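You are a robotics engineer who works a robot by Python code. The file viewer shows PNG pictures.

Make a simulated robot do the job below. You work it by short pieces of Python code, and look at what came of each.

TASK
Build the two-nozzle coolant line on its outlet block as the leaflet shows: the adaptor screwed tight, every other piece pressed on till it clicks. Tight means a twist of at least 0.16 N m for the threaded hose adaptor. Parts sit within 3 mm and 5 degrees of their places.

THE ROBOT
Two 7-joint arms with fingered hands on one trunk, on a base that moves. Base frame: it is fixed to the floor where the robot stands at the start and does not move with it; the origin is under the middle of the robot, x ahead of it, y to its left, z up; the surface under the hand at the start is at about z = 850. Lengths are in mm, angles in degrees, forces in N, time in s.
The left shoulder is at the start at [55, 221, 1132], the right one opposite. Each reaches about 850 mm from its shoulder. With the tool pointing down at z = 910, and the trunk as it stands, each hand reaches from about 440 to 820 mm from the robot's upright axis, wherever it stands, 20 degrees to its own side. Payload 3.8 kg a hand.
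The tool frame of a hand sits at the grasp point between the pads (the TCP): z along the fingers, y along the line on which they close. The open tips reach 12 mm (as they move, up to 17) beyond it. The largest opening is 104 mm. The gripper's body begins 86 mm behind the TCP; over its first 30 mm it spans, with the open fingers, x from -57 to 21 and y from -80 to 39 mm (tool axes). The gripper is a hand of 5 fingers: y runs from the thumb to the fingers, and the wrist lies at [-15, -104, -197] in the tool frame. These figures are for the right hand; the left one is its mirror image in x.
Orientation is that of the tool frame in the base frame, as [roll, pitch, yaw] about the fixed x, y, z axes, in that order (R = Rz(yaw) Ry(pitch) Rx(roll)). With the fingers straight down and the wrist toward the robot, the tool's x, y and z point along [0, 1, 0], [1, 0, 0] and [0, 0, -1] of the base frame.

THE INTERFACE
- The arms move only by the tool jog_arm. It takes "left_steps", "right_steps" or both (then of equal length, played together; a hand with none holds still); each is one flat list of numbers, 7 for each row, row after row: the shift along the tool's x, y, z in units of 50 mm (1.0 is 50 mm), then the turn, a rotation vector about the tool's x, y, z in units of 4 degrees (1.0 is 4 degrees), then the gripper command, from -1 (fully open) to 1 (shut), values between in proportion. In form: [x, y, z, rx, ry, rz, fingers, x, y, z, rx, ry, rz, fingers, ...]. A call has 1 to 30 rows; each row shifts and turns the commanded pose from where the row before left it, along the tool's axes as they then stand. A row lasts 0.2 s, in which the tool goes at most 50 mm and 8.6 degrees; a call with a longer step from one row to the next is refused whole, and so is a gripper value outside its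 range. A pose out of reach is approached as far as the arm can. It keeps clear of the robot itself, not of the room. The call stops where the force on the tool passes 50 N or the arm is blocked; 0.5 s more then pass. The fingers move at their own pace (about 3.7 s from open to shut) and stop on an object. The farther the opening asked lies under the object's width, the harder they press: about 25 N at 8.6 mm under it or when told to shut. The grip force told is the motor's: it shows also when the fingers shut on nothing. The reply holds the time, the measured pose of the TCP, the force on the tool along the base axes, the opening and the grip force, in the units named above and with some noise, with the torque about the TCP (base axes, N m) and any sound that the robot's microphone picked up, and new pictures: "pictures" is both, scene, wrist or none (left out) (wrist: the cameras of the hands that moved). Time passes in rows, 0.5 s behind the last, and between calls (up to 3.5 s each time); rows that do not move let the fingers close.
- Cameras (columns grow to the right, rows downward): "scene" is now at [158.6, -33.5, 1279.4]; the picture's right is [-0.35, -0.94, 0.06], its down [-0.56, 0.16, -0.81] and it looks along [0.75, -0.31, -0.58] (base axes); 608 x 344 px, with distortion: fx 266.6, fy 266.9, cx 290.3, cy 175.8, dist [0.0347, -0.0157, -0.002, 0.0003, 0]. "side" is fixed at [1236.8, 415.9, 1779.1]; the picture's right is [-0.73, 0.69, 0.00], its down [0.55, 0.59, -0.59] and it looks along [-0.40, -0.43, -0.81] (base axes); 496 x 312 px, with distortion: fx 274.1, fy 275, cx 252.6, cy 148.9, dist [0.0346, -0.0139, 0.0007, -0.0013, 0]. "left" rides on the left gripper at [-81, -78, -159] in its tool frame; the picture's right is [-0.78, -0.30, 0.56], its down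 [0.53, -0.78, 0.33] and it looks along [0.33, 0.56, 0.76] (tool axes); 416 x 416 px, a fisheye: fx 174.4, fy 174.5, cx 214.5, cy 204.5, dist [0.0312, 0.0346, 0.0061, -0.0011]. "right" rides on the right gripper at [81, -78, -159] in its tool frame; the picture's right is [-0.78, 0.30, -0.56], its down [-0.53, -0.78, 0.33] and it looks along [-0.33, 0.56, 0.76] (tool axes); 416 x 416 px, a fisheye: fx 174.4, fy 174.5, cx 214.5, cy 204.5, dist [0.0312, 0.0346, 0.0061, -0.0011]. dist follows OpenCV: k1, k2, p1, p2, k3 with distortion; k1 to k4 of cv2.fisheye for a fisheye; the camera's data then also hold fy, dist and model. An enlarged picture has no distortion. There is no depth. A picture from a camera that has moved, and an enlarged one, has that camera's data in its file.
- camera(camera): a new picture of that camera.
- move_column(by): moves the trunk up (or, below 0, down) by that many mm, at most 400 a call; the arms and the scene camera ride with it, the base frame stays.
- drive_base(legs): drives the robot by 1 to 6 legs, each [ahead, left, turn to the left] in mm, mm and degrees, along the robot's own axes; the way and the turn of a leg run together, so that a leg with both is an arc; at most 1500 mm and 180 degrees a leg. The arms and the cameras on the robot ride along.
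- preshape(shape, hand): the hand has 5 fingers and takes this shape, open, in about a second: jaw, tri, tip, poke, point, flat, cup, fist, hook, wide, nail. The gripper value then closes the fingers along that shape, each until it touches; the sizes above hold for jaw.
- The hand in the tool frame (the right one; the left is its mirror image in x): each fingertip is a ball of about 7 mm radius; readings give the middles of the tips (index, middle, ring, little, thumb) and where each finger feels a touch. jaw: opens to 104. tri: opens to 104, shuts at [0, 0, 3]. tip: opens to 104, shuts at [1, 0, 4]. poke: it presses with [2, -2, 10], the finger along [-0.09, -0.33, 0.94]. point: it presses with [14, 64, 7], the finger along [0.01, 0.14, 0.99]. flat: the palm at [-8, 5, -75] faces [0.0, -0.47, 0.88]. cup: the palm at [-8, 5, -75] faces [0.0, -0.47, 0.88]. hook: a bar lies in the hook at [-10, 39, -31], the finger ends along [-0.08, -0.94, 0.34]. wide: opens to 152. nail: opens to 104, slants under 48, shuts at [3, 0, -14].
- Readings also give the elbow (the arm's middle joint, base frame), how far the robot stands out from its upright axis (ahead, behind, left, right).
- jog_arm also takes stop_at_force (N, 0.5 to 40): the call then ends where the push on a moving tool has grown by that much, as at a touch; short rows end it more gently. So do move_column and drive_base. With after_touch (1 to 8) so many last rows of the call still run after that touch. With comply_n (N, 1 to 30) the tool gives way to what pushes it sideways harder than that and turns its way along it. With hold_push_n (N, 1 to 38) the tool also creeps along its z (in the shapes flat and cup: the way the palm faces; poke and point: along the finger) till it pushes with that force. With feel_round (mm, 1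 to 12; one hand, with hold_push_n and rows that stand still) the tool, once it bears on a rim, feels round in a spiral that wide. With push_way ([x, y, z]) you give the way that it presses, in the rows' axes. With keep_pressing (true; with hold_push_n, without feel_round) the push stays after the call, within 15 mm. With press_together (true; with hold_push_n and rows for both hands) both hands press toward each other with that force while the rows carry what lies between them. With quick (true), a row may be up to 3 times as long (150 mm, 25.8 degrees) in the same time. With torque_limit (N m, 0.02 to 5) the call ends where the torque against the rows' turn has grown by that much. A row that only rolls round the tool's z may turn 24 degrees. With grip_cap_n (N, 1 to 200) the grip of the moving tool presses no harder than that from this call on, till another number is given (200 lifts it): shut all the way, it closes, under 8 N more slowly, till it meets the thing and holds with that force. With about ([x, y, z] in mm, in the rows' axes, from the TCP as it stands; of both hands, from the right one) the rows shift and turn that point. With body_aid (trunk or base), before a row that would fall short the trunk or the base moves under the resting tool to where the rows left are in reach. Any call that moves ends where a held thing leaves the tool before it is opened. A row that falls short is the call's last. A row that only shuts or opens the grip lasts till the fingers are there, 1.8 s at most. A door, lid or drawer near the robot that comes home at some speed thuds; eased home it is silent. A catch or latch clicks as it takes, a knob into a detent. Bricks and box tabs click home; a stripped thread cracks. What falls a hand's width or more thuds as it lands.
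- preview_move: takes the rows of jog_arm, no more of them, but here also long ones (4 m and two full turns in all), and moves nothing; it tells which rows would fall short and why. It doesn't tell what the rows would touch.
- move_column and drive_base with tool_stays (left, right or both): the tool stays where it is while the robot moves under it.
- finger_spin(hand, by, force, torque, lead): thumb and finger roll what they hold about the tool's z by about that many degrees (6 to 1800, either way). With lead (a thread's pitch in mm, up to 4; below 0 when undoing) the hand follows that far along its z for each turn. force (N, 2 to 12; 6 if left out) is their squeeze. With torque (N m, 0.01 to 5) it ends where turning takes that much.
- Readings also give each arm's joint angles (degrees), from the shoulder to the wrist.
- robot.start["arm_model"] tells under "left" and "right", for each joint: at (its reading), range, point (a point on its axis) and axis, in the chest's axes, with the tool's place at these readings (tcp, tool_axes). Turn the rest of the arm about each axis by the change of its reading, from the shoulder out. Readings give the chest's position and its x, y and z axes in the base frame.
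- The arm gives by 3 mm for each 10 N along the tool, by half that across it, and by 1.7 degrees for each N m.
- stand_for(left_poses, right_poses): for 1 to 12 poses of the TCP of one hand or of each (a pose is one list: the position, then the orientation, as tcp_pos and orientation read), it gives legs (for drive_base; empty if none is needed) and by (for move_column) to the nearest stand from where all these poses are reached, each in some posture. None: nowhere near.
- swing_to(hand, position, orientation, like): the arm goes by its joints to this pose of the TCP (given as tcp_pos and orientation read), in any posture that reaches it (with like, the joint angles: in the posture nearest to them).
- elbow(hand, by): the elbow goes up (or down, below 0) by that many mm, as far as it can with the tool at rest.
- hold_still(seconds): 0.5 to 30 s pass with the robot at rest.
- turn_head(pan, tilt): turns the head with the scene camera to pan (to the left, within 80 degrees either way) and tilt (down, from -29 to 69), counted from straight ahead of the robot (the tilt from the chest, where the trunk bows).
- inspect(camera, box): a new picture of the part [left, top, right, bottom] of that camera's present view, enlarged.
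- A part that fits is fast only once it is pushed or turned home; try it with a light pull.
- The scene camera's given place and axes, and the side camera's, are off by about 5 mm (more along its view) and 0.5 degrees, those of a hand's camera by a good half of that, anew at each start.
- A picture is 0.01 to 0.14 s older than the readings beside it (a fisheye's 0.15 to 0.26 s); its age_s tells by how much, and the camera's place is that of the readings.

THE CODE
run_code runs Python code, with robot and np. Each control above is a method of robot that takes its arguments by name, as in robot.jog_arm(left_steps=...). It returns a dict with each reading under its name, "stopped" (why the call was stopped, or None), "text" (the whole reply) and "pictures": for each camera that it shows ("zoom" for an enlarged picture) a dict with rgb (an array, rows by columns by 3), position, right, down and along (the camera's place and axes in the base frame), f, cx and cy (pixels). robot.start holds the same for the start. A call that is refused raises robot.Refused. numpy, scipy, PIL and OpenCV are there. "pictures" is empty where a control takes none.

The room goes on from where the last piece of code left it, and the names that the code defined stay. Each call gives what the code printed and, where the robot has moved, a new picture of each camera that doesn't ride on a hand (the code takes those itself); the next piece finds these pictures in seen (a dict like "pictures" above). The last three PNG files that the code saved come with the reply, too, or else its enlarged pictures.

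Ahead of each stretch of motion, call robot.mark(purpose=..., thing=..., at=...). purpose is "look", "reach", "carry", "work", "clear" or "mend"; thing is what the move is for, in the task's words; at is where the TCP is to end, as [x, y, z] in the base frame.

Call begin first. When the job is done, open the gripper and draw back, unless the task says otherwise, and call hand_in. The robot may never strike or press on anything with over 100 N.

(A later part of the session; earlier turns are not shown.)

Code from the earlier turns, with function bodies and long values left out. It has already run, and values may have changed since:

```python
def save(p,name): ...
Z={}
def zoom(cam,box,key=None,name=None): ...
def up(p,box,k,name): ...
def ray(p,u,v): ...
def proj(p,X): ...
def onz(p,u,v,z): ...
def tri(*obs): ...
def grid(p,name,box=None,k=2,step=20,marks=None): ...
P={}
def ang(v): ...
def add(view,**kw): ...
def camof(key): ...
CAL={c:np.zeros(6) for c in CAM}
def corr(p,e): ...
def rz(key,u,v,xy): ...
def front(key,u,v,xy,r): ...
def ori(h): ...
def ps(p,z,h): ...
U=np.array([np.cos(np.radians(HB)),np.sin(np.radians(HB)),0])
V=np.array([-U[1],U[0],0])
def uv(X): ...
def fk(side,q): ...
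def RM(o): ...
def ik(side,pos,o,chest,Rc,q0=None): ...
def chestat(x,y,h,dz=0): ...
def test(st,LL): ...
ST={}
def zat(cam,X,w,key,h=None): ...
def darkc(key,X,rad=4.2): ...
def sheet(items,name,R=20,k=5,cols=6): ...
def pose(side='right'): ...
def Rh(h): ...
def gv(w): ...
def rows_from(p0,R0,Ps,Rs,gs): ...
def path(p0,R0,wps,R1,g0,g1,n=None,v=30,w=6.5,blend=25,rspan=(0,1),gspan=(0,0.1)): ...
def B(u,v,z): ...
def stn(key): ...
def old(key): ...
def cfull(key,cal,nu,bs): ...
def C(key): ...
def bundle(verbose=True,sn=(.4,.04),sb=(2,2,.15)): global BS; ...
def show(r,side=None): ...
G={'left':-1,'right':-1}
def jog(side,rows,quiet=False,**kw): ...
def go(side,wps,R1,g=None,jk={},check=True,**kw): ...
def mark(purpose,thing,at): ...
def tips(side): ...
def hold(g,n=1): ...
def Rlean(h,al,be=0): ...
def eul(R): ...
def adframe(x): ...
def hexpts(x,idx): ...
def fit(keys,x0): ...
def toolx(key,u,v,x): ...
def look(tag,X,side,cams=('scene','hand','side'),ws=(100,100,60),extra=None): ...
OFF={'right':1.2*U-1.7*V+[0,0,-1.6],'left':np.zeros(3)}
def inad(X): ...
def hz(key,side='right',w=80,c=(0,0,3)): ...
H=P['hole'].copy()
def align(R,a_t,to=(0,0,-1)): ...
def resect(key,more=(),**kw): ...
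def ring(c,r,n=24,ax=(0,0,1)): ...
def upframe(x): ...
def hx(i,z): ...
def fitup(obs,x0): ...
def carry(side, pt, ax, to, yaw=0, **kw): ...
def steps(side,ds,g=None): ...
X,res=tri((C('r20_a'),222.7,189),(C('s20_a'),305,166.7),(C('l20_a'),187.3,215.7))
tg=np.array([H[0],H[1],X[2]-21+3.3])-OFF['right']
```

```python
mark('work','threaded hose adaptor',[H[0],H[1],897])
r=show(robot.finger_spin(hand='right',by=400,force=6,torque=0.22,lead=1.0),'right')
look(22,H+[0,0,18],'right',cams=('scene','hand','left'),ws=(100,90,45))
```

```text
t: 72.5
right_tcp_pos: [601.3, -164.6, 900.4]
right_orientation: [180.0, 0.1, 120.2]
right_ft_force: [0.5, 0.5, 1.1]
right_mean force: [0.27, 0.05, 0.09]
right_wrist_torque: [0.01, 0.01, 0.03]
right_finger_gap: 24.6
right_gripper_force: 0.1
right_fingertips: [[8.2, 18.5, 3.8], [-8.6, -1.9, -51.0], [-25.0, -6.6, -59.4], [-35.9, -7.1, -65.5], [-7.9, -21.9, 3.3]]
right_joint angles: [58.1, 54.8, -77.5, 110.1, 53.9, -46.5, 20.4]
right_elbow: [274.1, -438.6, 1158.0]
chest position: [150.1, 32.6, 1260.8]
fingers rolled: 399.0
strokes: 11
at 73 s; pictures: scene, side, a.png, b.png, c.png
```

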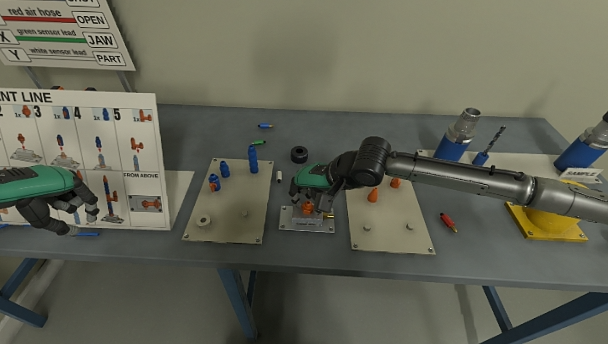

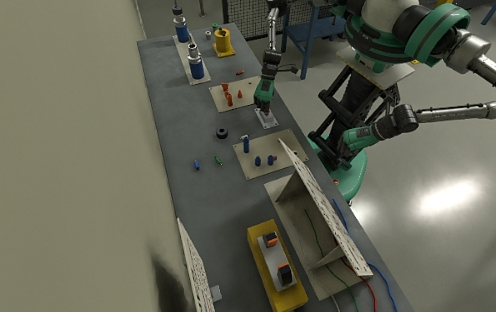

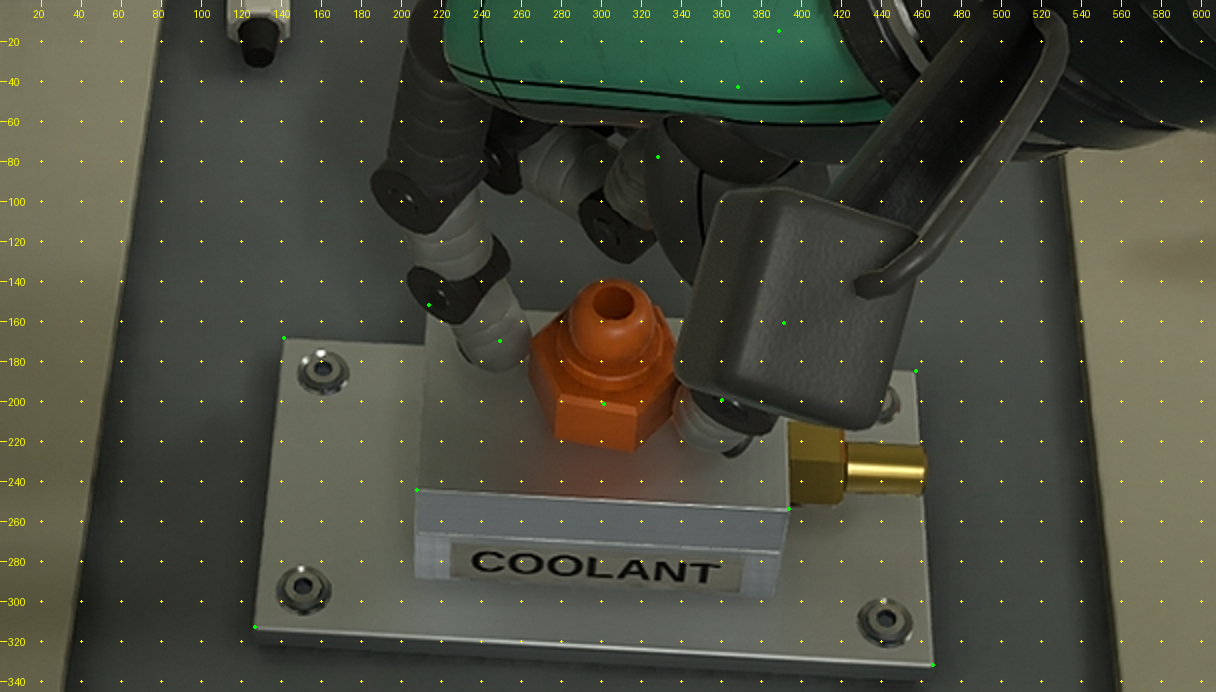

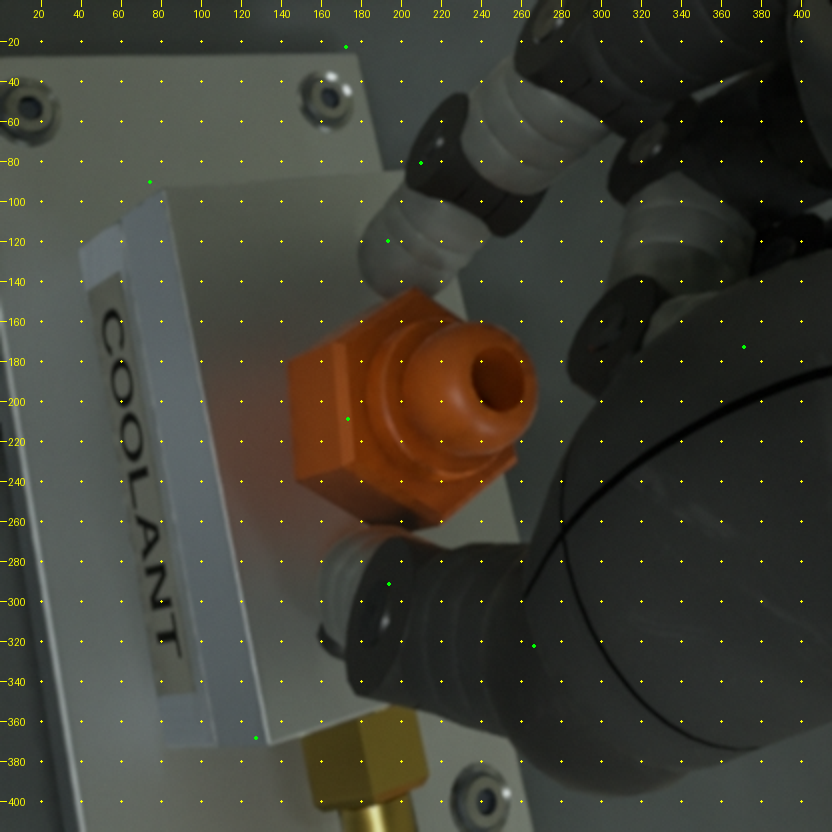

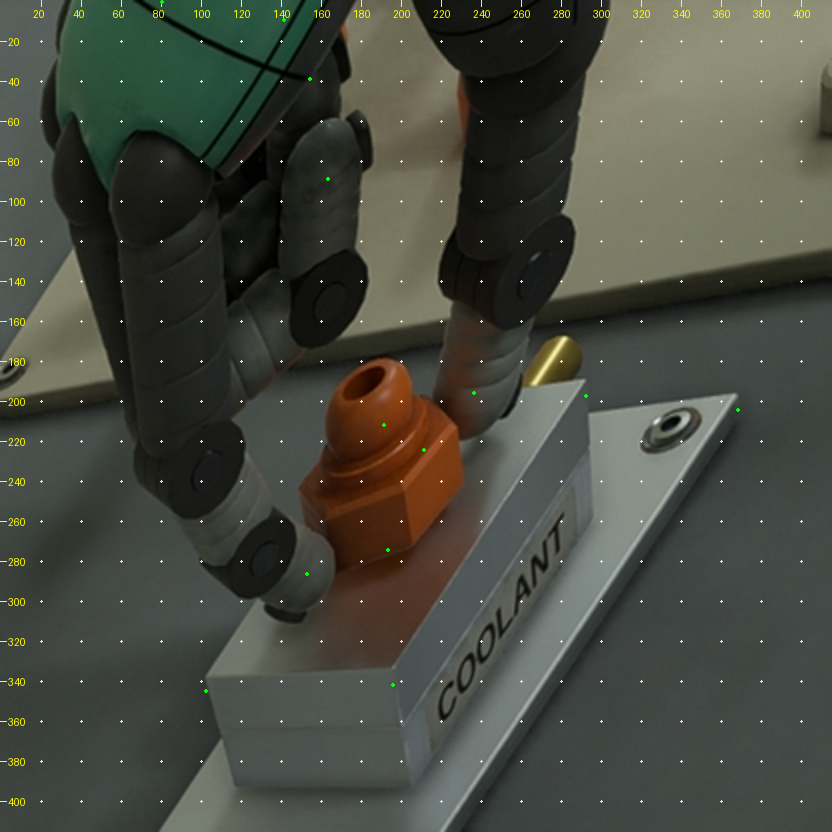

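```python
r=show(robot.finger_spin(hand='right',by=800,force=6,torque=0.22,lead=1.0),'right')
look(23,H+[0,0,18],'right',cams=('scene','hand','left'),ws=(100,90,45))
```

```text
t: 124.3
right_tcp_pos: [601.7, -163.6, 899.4]
right_orientation: [-179.9, 0.1, 120.2]
right_ft_force: [0.0, -0.5, 0.4]
right_mean force: [-1.96, -0.52, 0.02]
right_wrist_torque: [-0.01, 0.03, 0.01]
right_finger_gap: 23.8
right_gripper_force: 0.1
right_fingertips: [[8.8, 21.0, 3.9], [-7.8, -3.5, -50.6], [-25.0, -6.6, -59.4], [-37.1, -5.6, -65.4], [-11.2, -20.5, 4.4]]
right_touch: [-, -, -, -, [-8.7, -26.5, 13.1]]
right_joint angles: [57.9, 54.6, -77.6, 109.9, 53.7, -46.3, 20.4]
right_elbow: [271.3, -439.0, 1159.5]
chest position: [150.0, 32.7, 1260.8]
fingers rolled: 800.0
strokes: 25
at 125 s; pictures: scene, side, a.png, b.png, c.png
```

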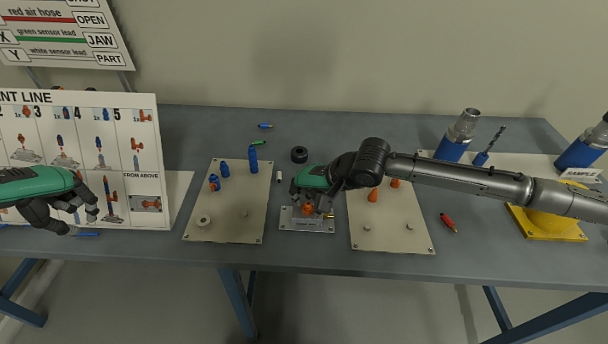

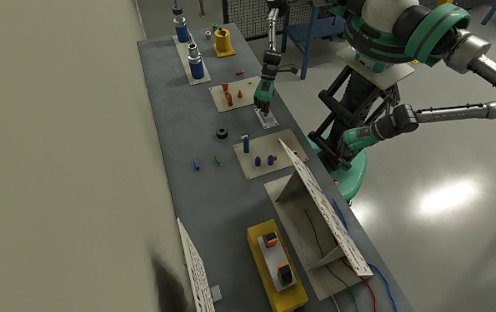

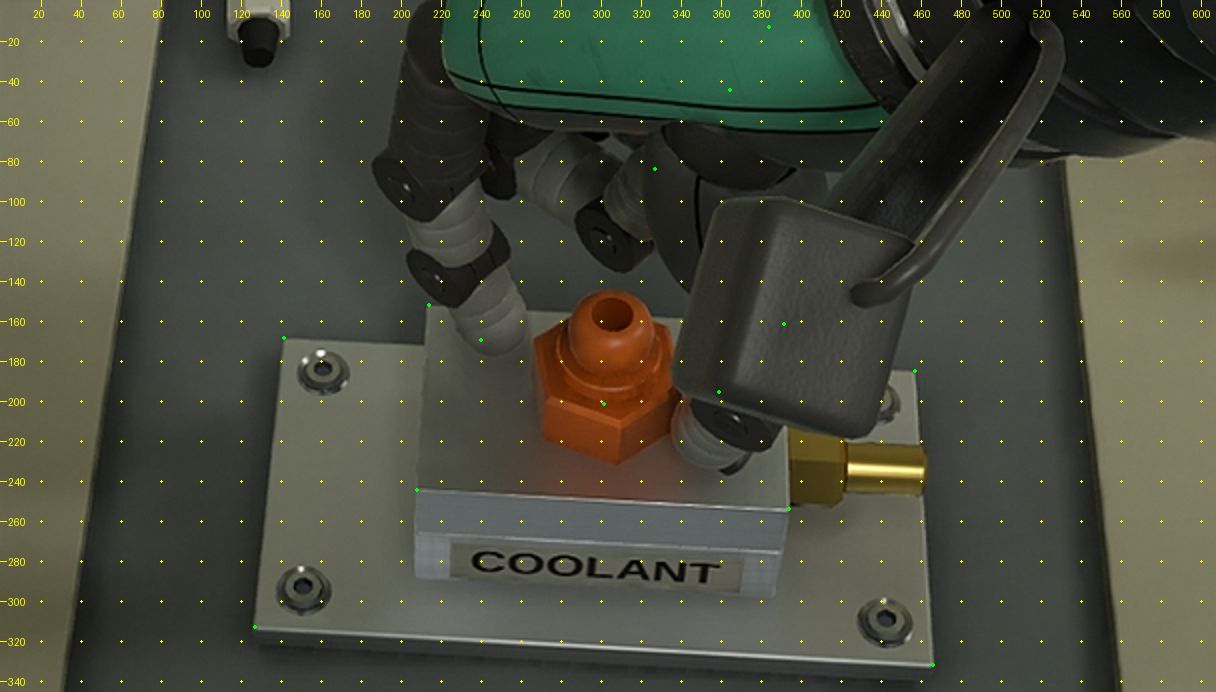

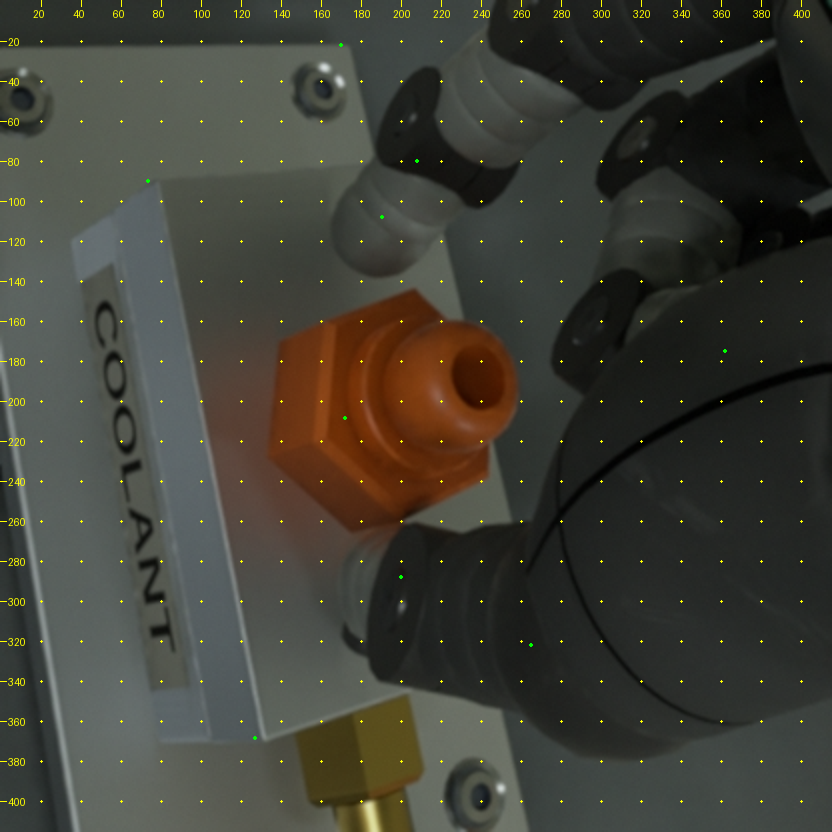

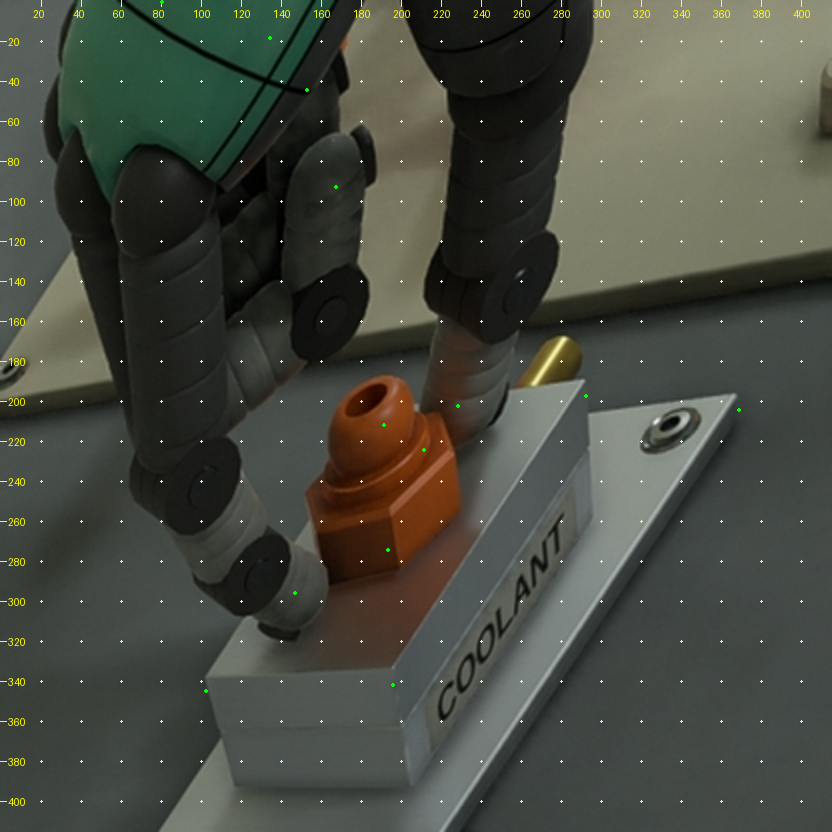

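```python
jog('right',steps('right',[[0,0,1.0]],g=gv(30)),grip_cap_n=200,quiet=True)
r=show(robot.finger_spin(hand='right',by=200,force=8,torque=0.24),'right')
look(24,H+[0,0,18],'right',cams=('scene','hand','left'),ws=(100,90,45))
```

```text
t: 145.3
right_tcp_pos: [602.5, -162.6, 898.5]
right_orientation: [179.7, 0.0, 120.6]
right_ft_force: [0.3, 0.8, 0.2]
right_wrist_torque: [-0.01, -0.06, 0.0]
right_finger_gap: 45.6
right_gripper_force: 0.1
right_fingertips: [[-0.2, 29.1, 4.0], [-8.5, -4.5, -48.0], [-25.3, -6.8, -55.6], [-37.6, -8.1, -61.8], [-0.3, -31.2, 2.5]]
right_joint angles: [57.1, 54.6, -76.7, 110.0, 53.8, -46.1, 19.7]
right_elbow: [269.4, -439.3, 1155.7]
chest position: [150.3, 32.5, 1260.8]
fingers rolled: 108.0
strokes: 3
stopped: the twist at the wrist rose to the torque asked for
STOPPED the twist at the wrist rose to the torque asked for
at 145 s; pictures: scene, side, a.png, b.png, c.png
```

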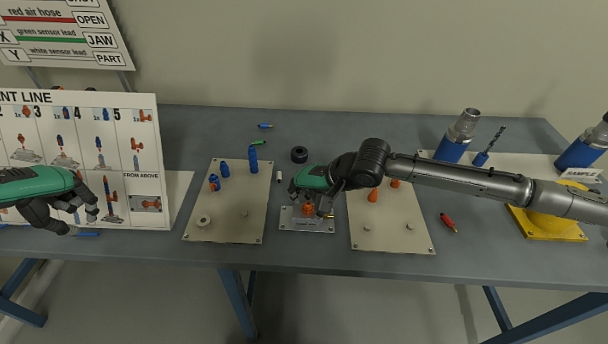

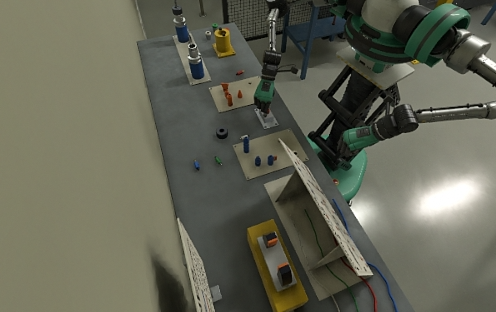

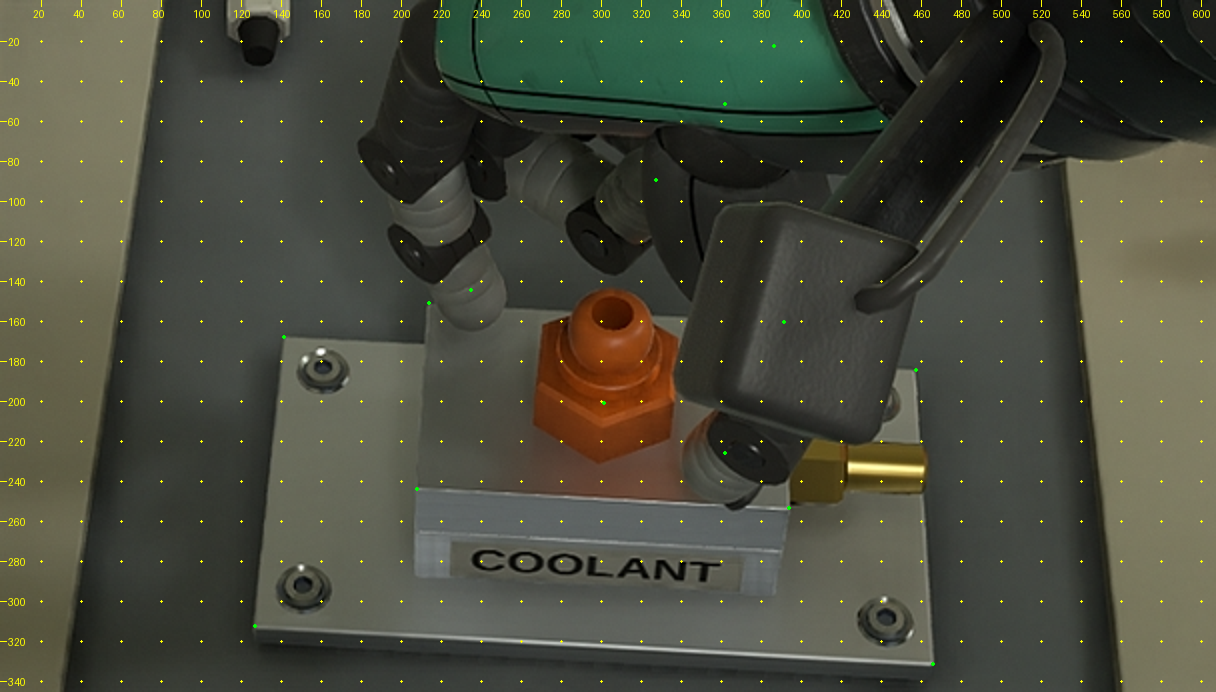

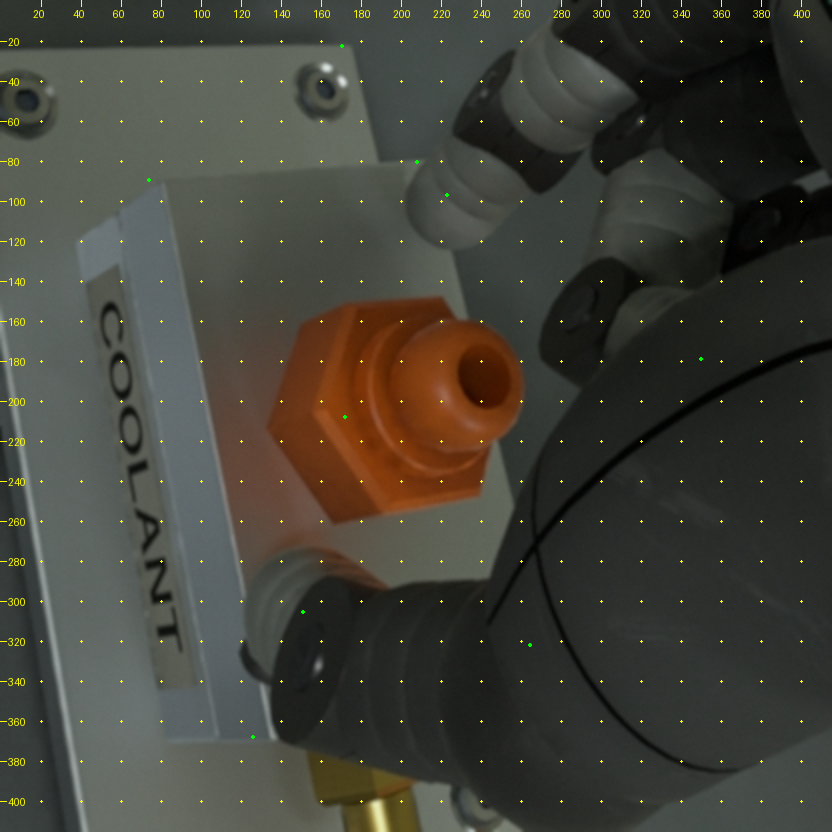

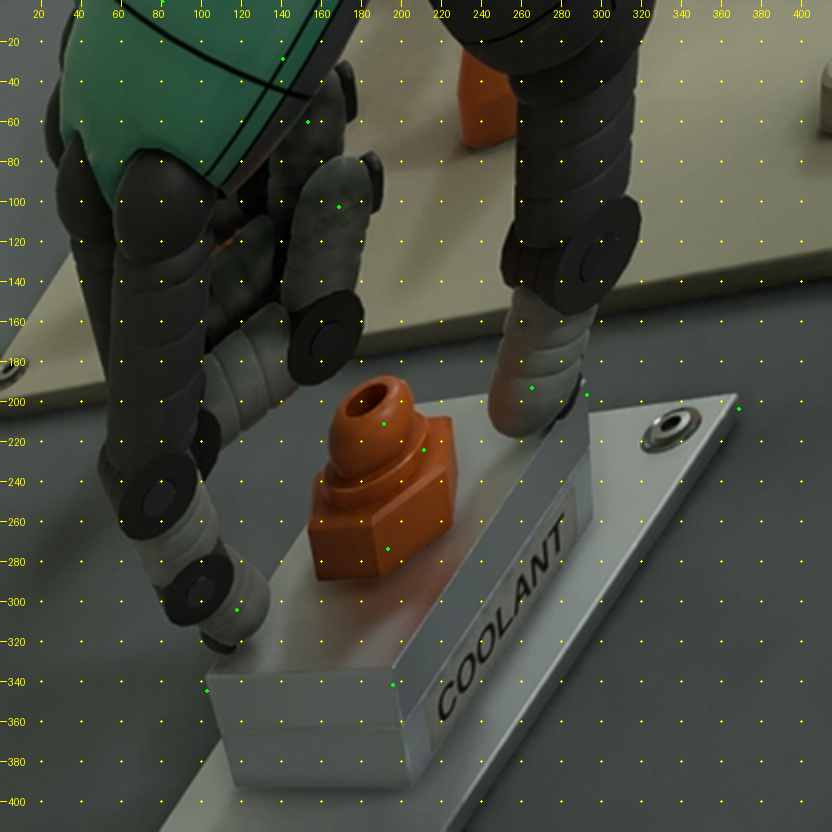

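```python
G['right']=gv(46)
p,R=pose()
go('right',[p+[0,0,16]],Rh(33),n=3,jk=dict(quiet=True))
r=robot.preshape(shape='tri',hand='right');ST.update({k:v for k,v in r.items() if k not in('pictures','text')});G['right']=-1
tg=B(-0.6,1.0,900.0)
go('right',[tg],Rh(45),g=gv(36),n=10)
look(25,H+[0,0,18],'right',cams=('scene','hand','left'),ws=(100,90,45))
```

```text
t: 149.5
right_tcp_pos: [601.0, -165.3, 899.9]
right_orientation: [180.0, -0.1, 134.6]
right_ft_force: [0.8, -0.2, 0.4]
right_wrist_torque: [-0.03, -0.03, 0.01]
right_finger_gap: 36.4
right_gripper_force: 0.1
right_fingertips: [[9.0, 25.1, 3.9], [-8.7, 25.3, 4.3], [-25.0, -7.3, -55.2], [-37.6, -8.1, -61.8], [-0.5, -26.6, 2.8]]
right_joint angles: [59.3, 54.5, -77.3, 105.4, 71.5, -44.2, -5.8]
right_elbow: [271.7, -437.6, 1158.5]
right joints allow a turn about the tool's z of: [170.0, -160.0]
chest position: [149.9, 33.1, 1261.2]
at 150 s; pictures: scene, side, a.png, b.png, c.png
```

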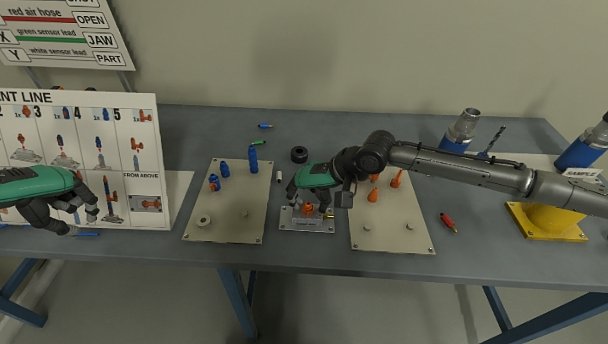

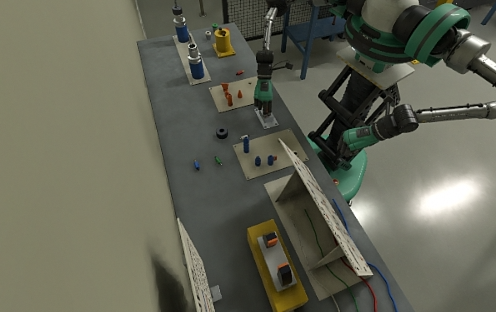

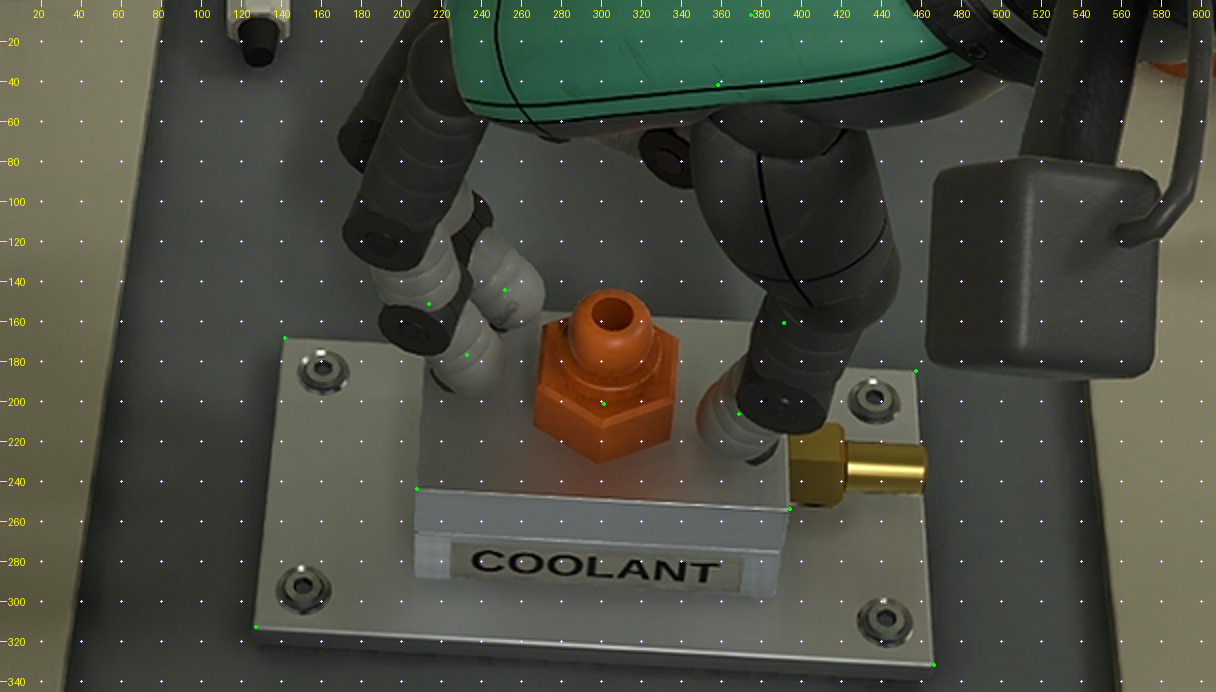

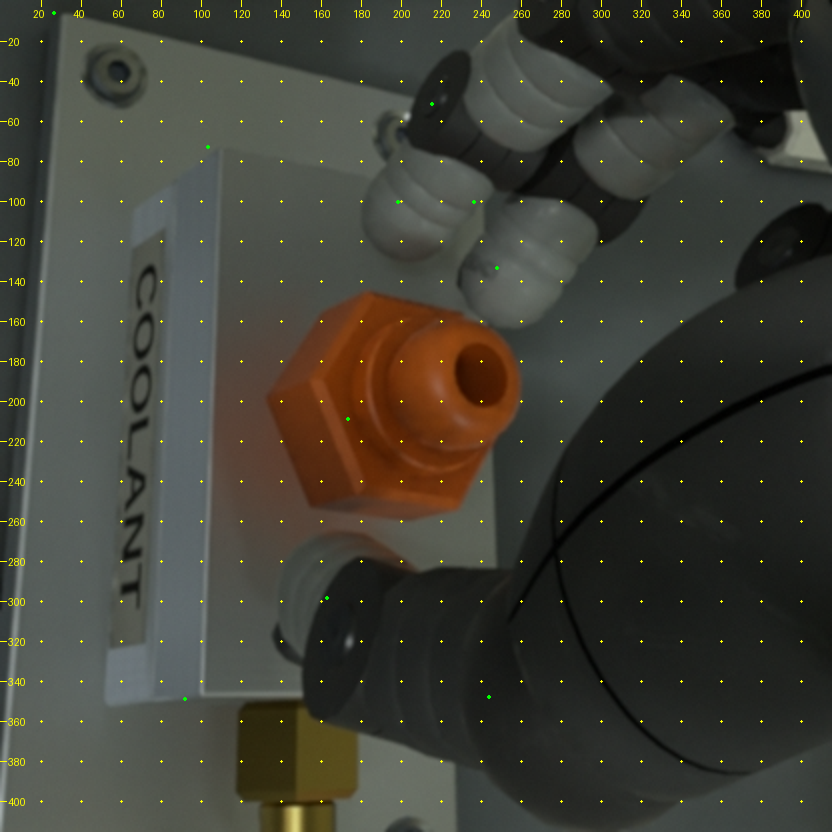

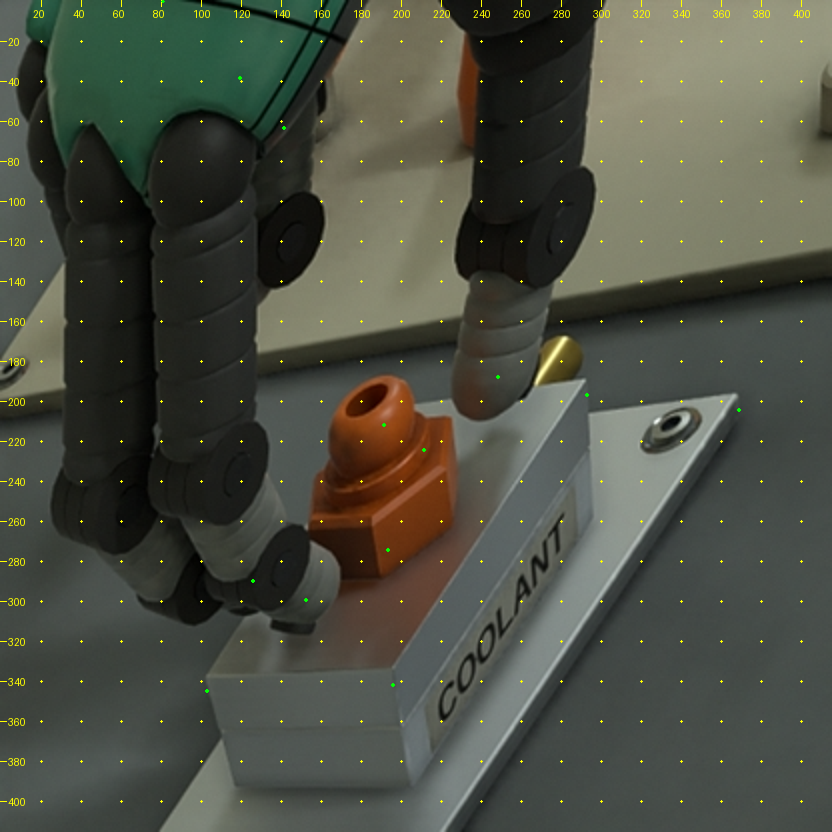

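```python
jog('right',steps('right',[[0,0,-0.5]],g=gv(10))+hold(gv(10),8),grip_cap_n=25)
look(26,H+[0,0,18],'right',cams=('scene','hand','left'),ws=(100,90,45))
```

```text
t: 152.1
right_tcp_pos: [600.3, -165.0, 899.6]
right_orientation: [180.0, -0.1, 134.6]
right_ft_force: [-1.9, -0.1, 0.3]
right_mean force: [-2.42, -0.54, 0.02]
right_wrist_torque: [-0.03, 0.02, 0.05]
right_finger_gap: 19.3
right_gripper_force: 25.1
right_fingertips: [[9.9, 16.5, 3.3], [-9.1, 17.2, 4.0], [-24.9, -4.1, -65.1], [-36.9, -5.4, -70.4], [-0.7, -17.2, 2.3]]
right_touch: [[6.8, 12.8, 2.4], [-8.2, 13.0, 4.3], -, -, [-0.8, -11.6, 2.6]]
right_joint angles: [59.2, 54.6, -77.3, 105.5, 71.5, -44.1, -5.8]
right_elbow: [271.7, -437.6, 1158.5]
right joints allow a turn about the tool's z of: [170.0, -160.0]
chest position: [149.6, 32.9, 1261.2]
at 152 s; pictures: scene, side, a.png, b.png, c.png
```

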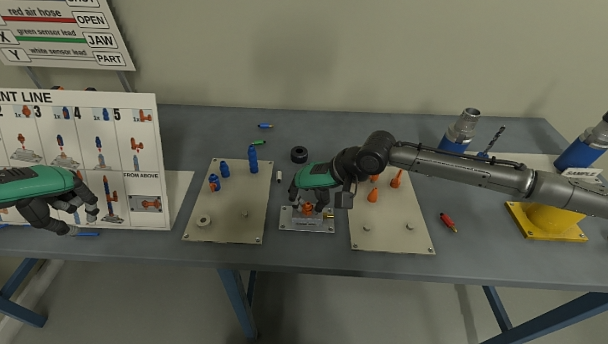

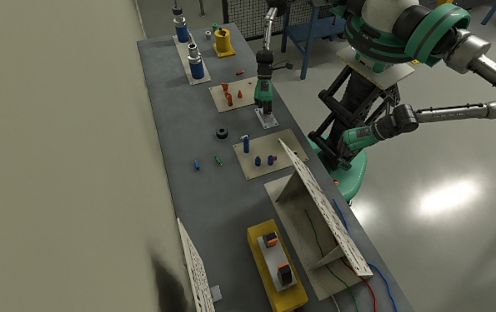

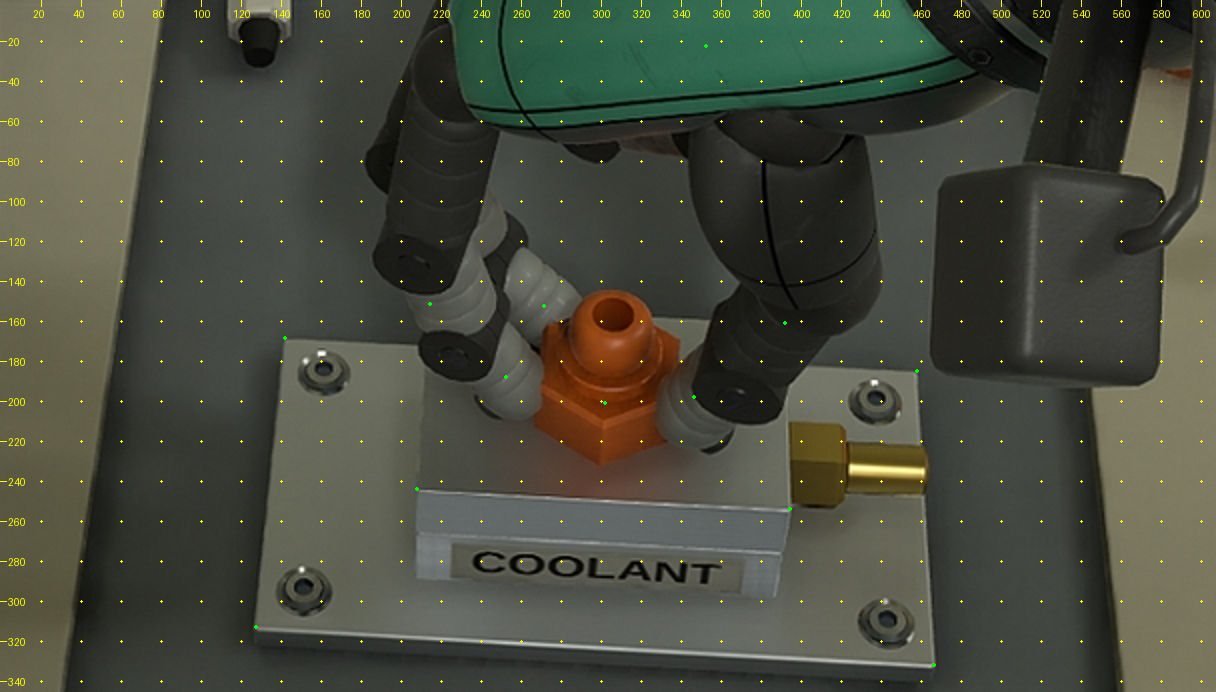

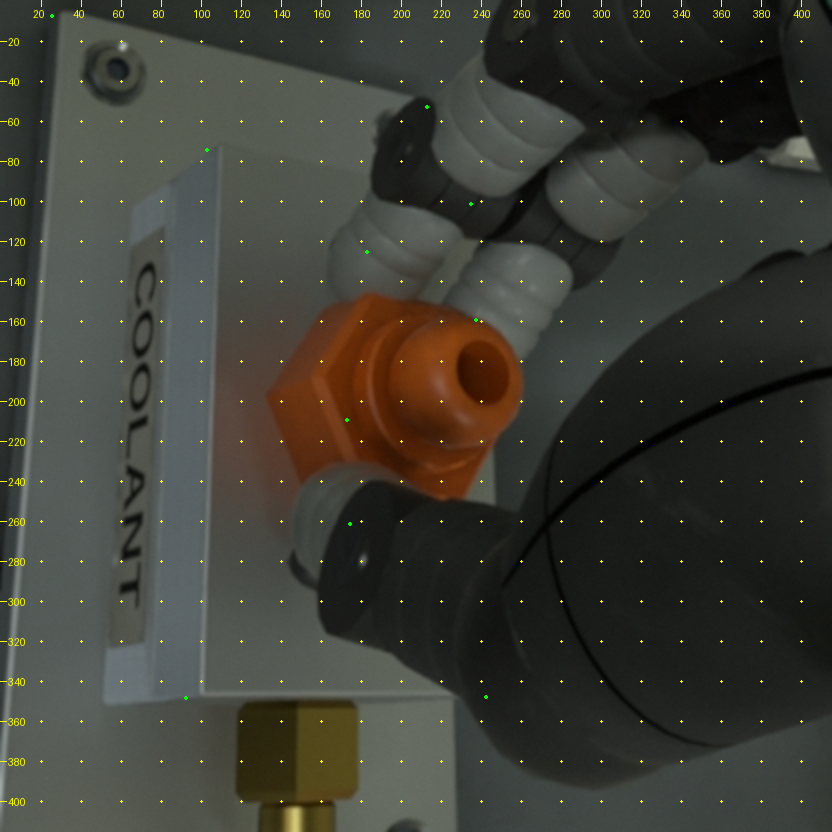

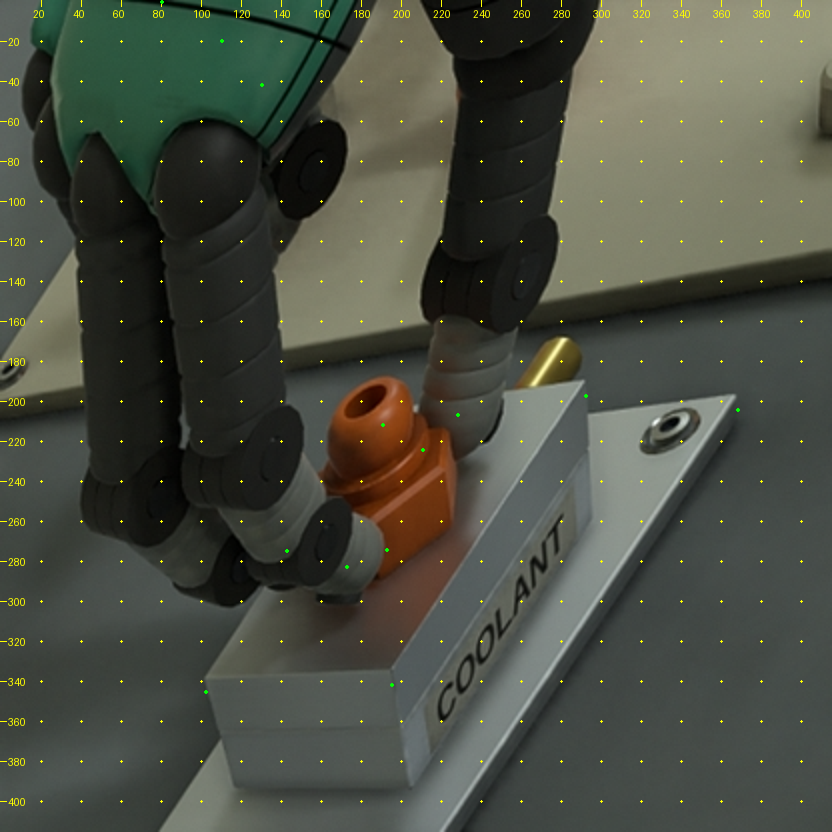

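```python
jog('right',[0,0,0,0,0,0.4,gv(10)]*18,torque_limit=0.2)
look(27,H+[0,0,18],'right',cams=('scene','hand','left'),ws=(100,90,45))
```

```text
t: 154.6
right_tcp_pos: [599.3, -164.6, 899.6]
right_orientation: [-179.8, -0.2, 124.4]
right_ft_force: [-1.3, 0.1, 0.3]
right_wrist_torque: [0.03, -0.05, 0.22]
right_finger_gap: 17.4
right_gripper_force: 23.6
right_fingertips: [[9.8, 15.9, 2.8], [-8.1, 18.0, 3.8], [-24.7, -4.4, -64.5], [-36.9, -5.4, -70.4], [-3.2, -17.0, 1.8]]
right_touch: [[5.8, 13.3, 2.7], [-7.6, 13.8, 3.7], -, -, [-1.9, -11.9, 2.1]]
right_joint angles: [58.4, 55.0, -77.7, 108.9, 59.2, -44.9, 12.9]
right_elbow: [271.3, -436.3, 1160.4]
right joints allow a turn about the tool's z of: [160.0, -170.0]
chest position: [148.7, 33.4, 1260.4]
stopped in row 8 (right hand): the torque grew by the amount asked; the commanded pose is now the measured one
STOPPED stopped in row 8 (right hand): the torque grew by the amount asked; the commanded pose is now the measured one
at 155 s; pictures: scene, side, a.png, b.png, c.png
```

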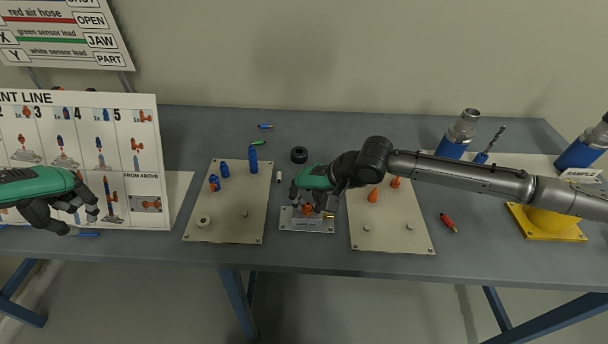

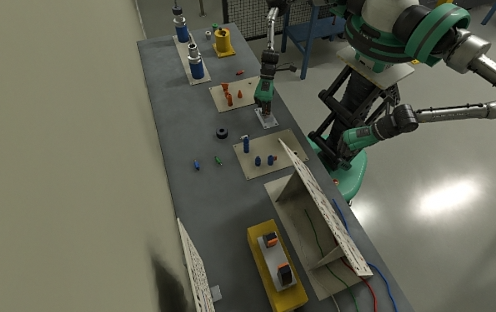

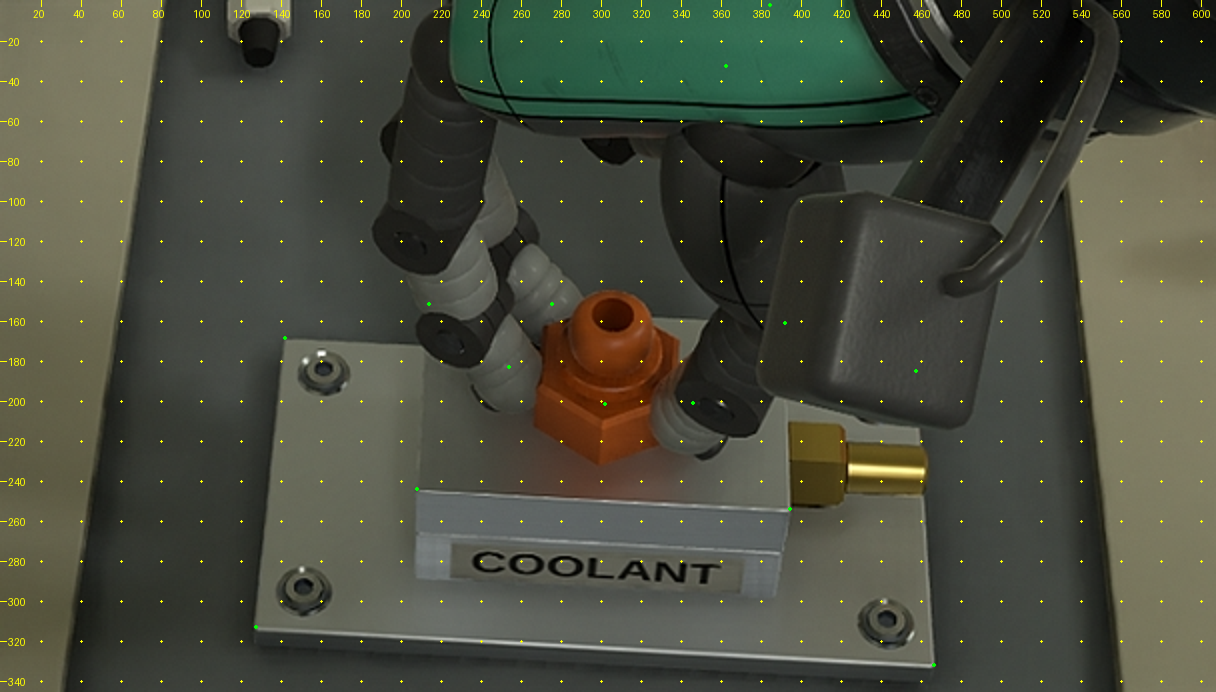

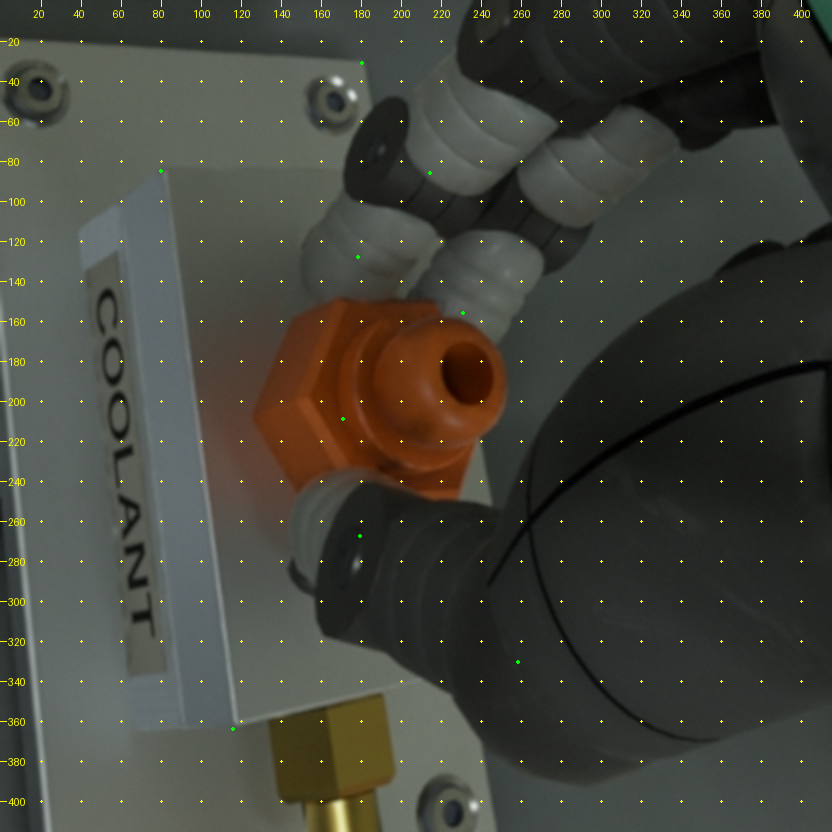

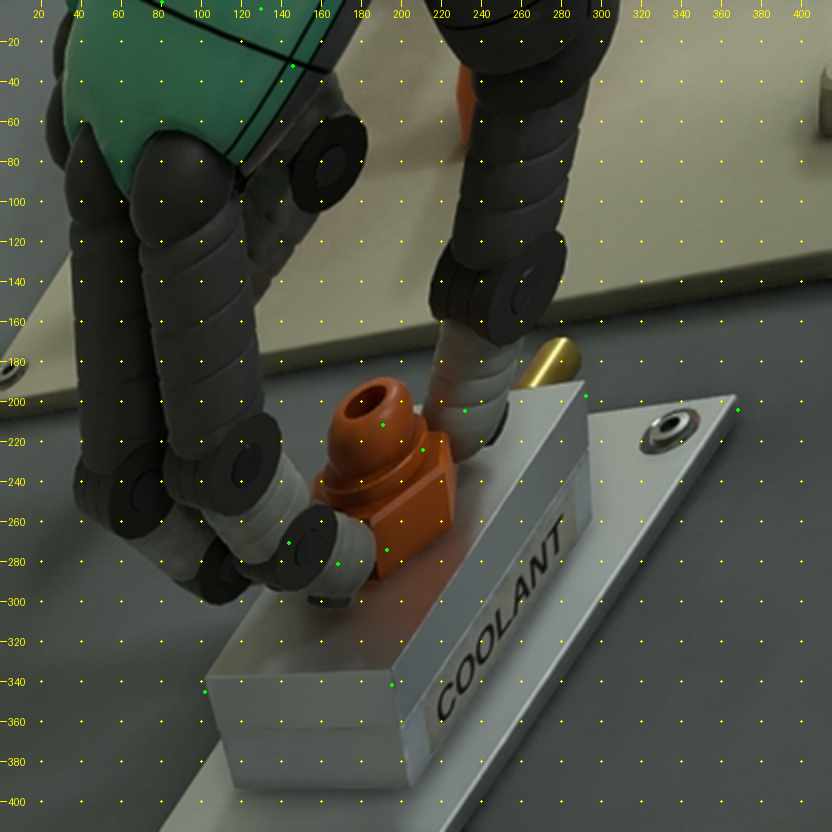

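```python
def camT(side):
    m=1 if side=='right' else -1
    p0=Z['r0_block' if side=='right' else 'l0_block'];q=corr(p0,CAL[side])
    R=RM(robot.start[side+'_orientation']);R0=np.stack([p0['right'],p0['down'],p0['along']],1)
    return np.array([81*m,-78,-159.])+R.T@R0@CAL[side][:3],R.T@np.stack([q['right'],q['down'],q['along']],1)
def TC(key):
    o,Rm=camT(camof(key));q=dict(Z[key]);q['position']=o+DT[camof(key)];q['right'],q['down'],q['along']=Rm.T;return q
DT={'right':np.zeros(3),'left':np.zeros(3)}
print('grasp axis seen',onz(TC('r26_a'),241,185,-14))
print('tips',proj(TC('r25_a'),[[9,25.1,3.9],[-8.7,25.3,4.3],[-.5,-26.6,2.8]]),'seen (203.5,106.5) (253,138) (170,297)')
resect('r26_a',b_nl=(109.5,71.5),b_nr=(100.5,345.5),p_nl=(29,5),more=[('r26_a',H+[0,0,28.5],(241,185))])
q=C('r26_a');Rw=np.stack([q['right'],q['down'],q['along']],1)@camT('right')[1].T;print('tcp by camera',uv(q['position']-Rw@camT('right')[0]),eul(Rw))
VA=P['valve'].copy();OFF['right']=0.8*U-1.2*V+[0,0,-2.0]
mark('reach','valve',[VA[0],VA[1],878])
jog('right',hold(gv(44),2),quiet=True)
p,R=pose()
go('right',[[p[0],p[1],960],[VA[0],VA[1],960],np.array([VA[0],VA[1],915])-OFF['right']],Rh(66),blend=35,rspan=(.1,.9))
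look(28,VA+[0,0,-5],'right',cams=('scene','hand','left'),ws=(100,110,70))
```

```text
grasp axis seen [ -2.87   1.96 -14.  ]
tips [[197.86 100.82]
 [247.47 133.8 ]
 [162.02 299.29]] seen (203.5,106.5) (253,138) (170,297)
r26_a [-1.99  0.63  0.46 -0.07  0.1   0.16] 1.211185524181673
tcp by camera [ -4.31  -1.1  898.85] [179.91  -0.14 134.43]
t: 159.8
right_tcp_pos: [769.1, 28.1, 917.8]
right_orientation: [-179.9, -0.2, 156.0]
right_ft_force: [-0.4, 0.5, 0.0]
right_wrist_torque: [0.02, 0.0, 0.03]
right_finger_gap: 44.7
right_gripper_force: 0.2
right_fingertips: [[8.6, 28.9, 4.1], [-8.0, 29.3, 4.5], [-25.0, -7.0, -55.2], [-36.9, -8.1, -62.3], [-0.6, -30.5, 2.7]]
right_joint angles: [75.0, -8.3, -77.3, 23.8, 99.6, -55.9, -55.8]
right_elbow: [434.2, -169.7, 1181.0]
right joints allow a turn about the tool's z of: [110.0, 0.0]
chest position: [149.1, 33.9, 1259.9]
at 160 s; pictures: scene, side, a.png, b.png, c.png
```

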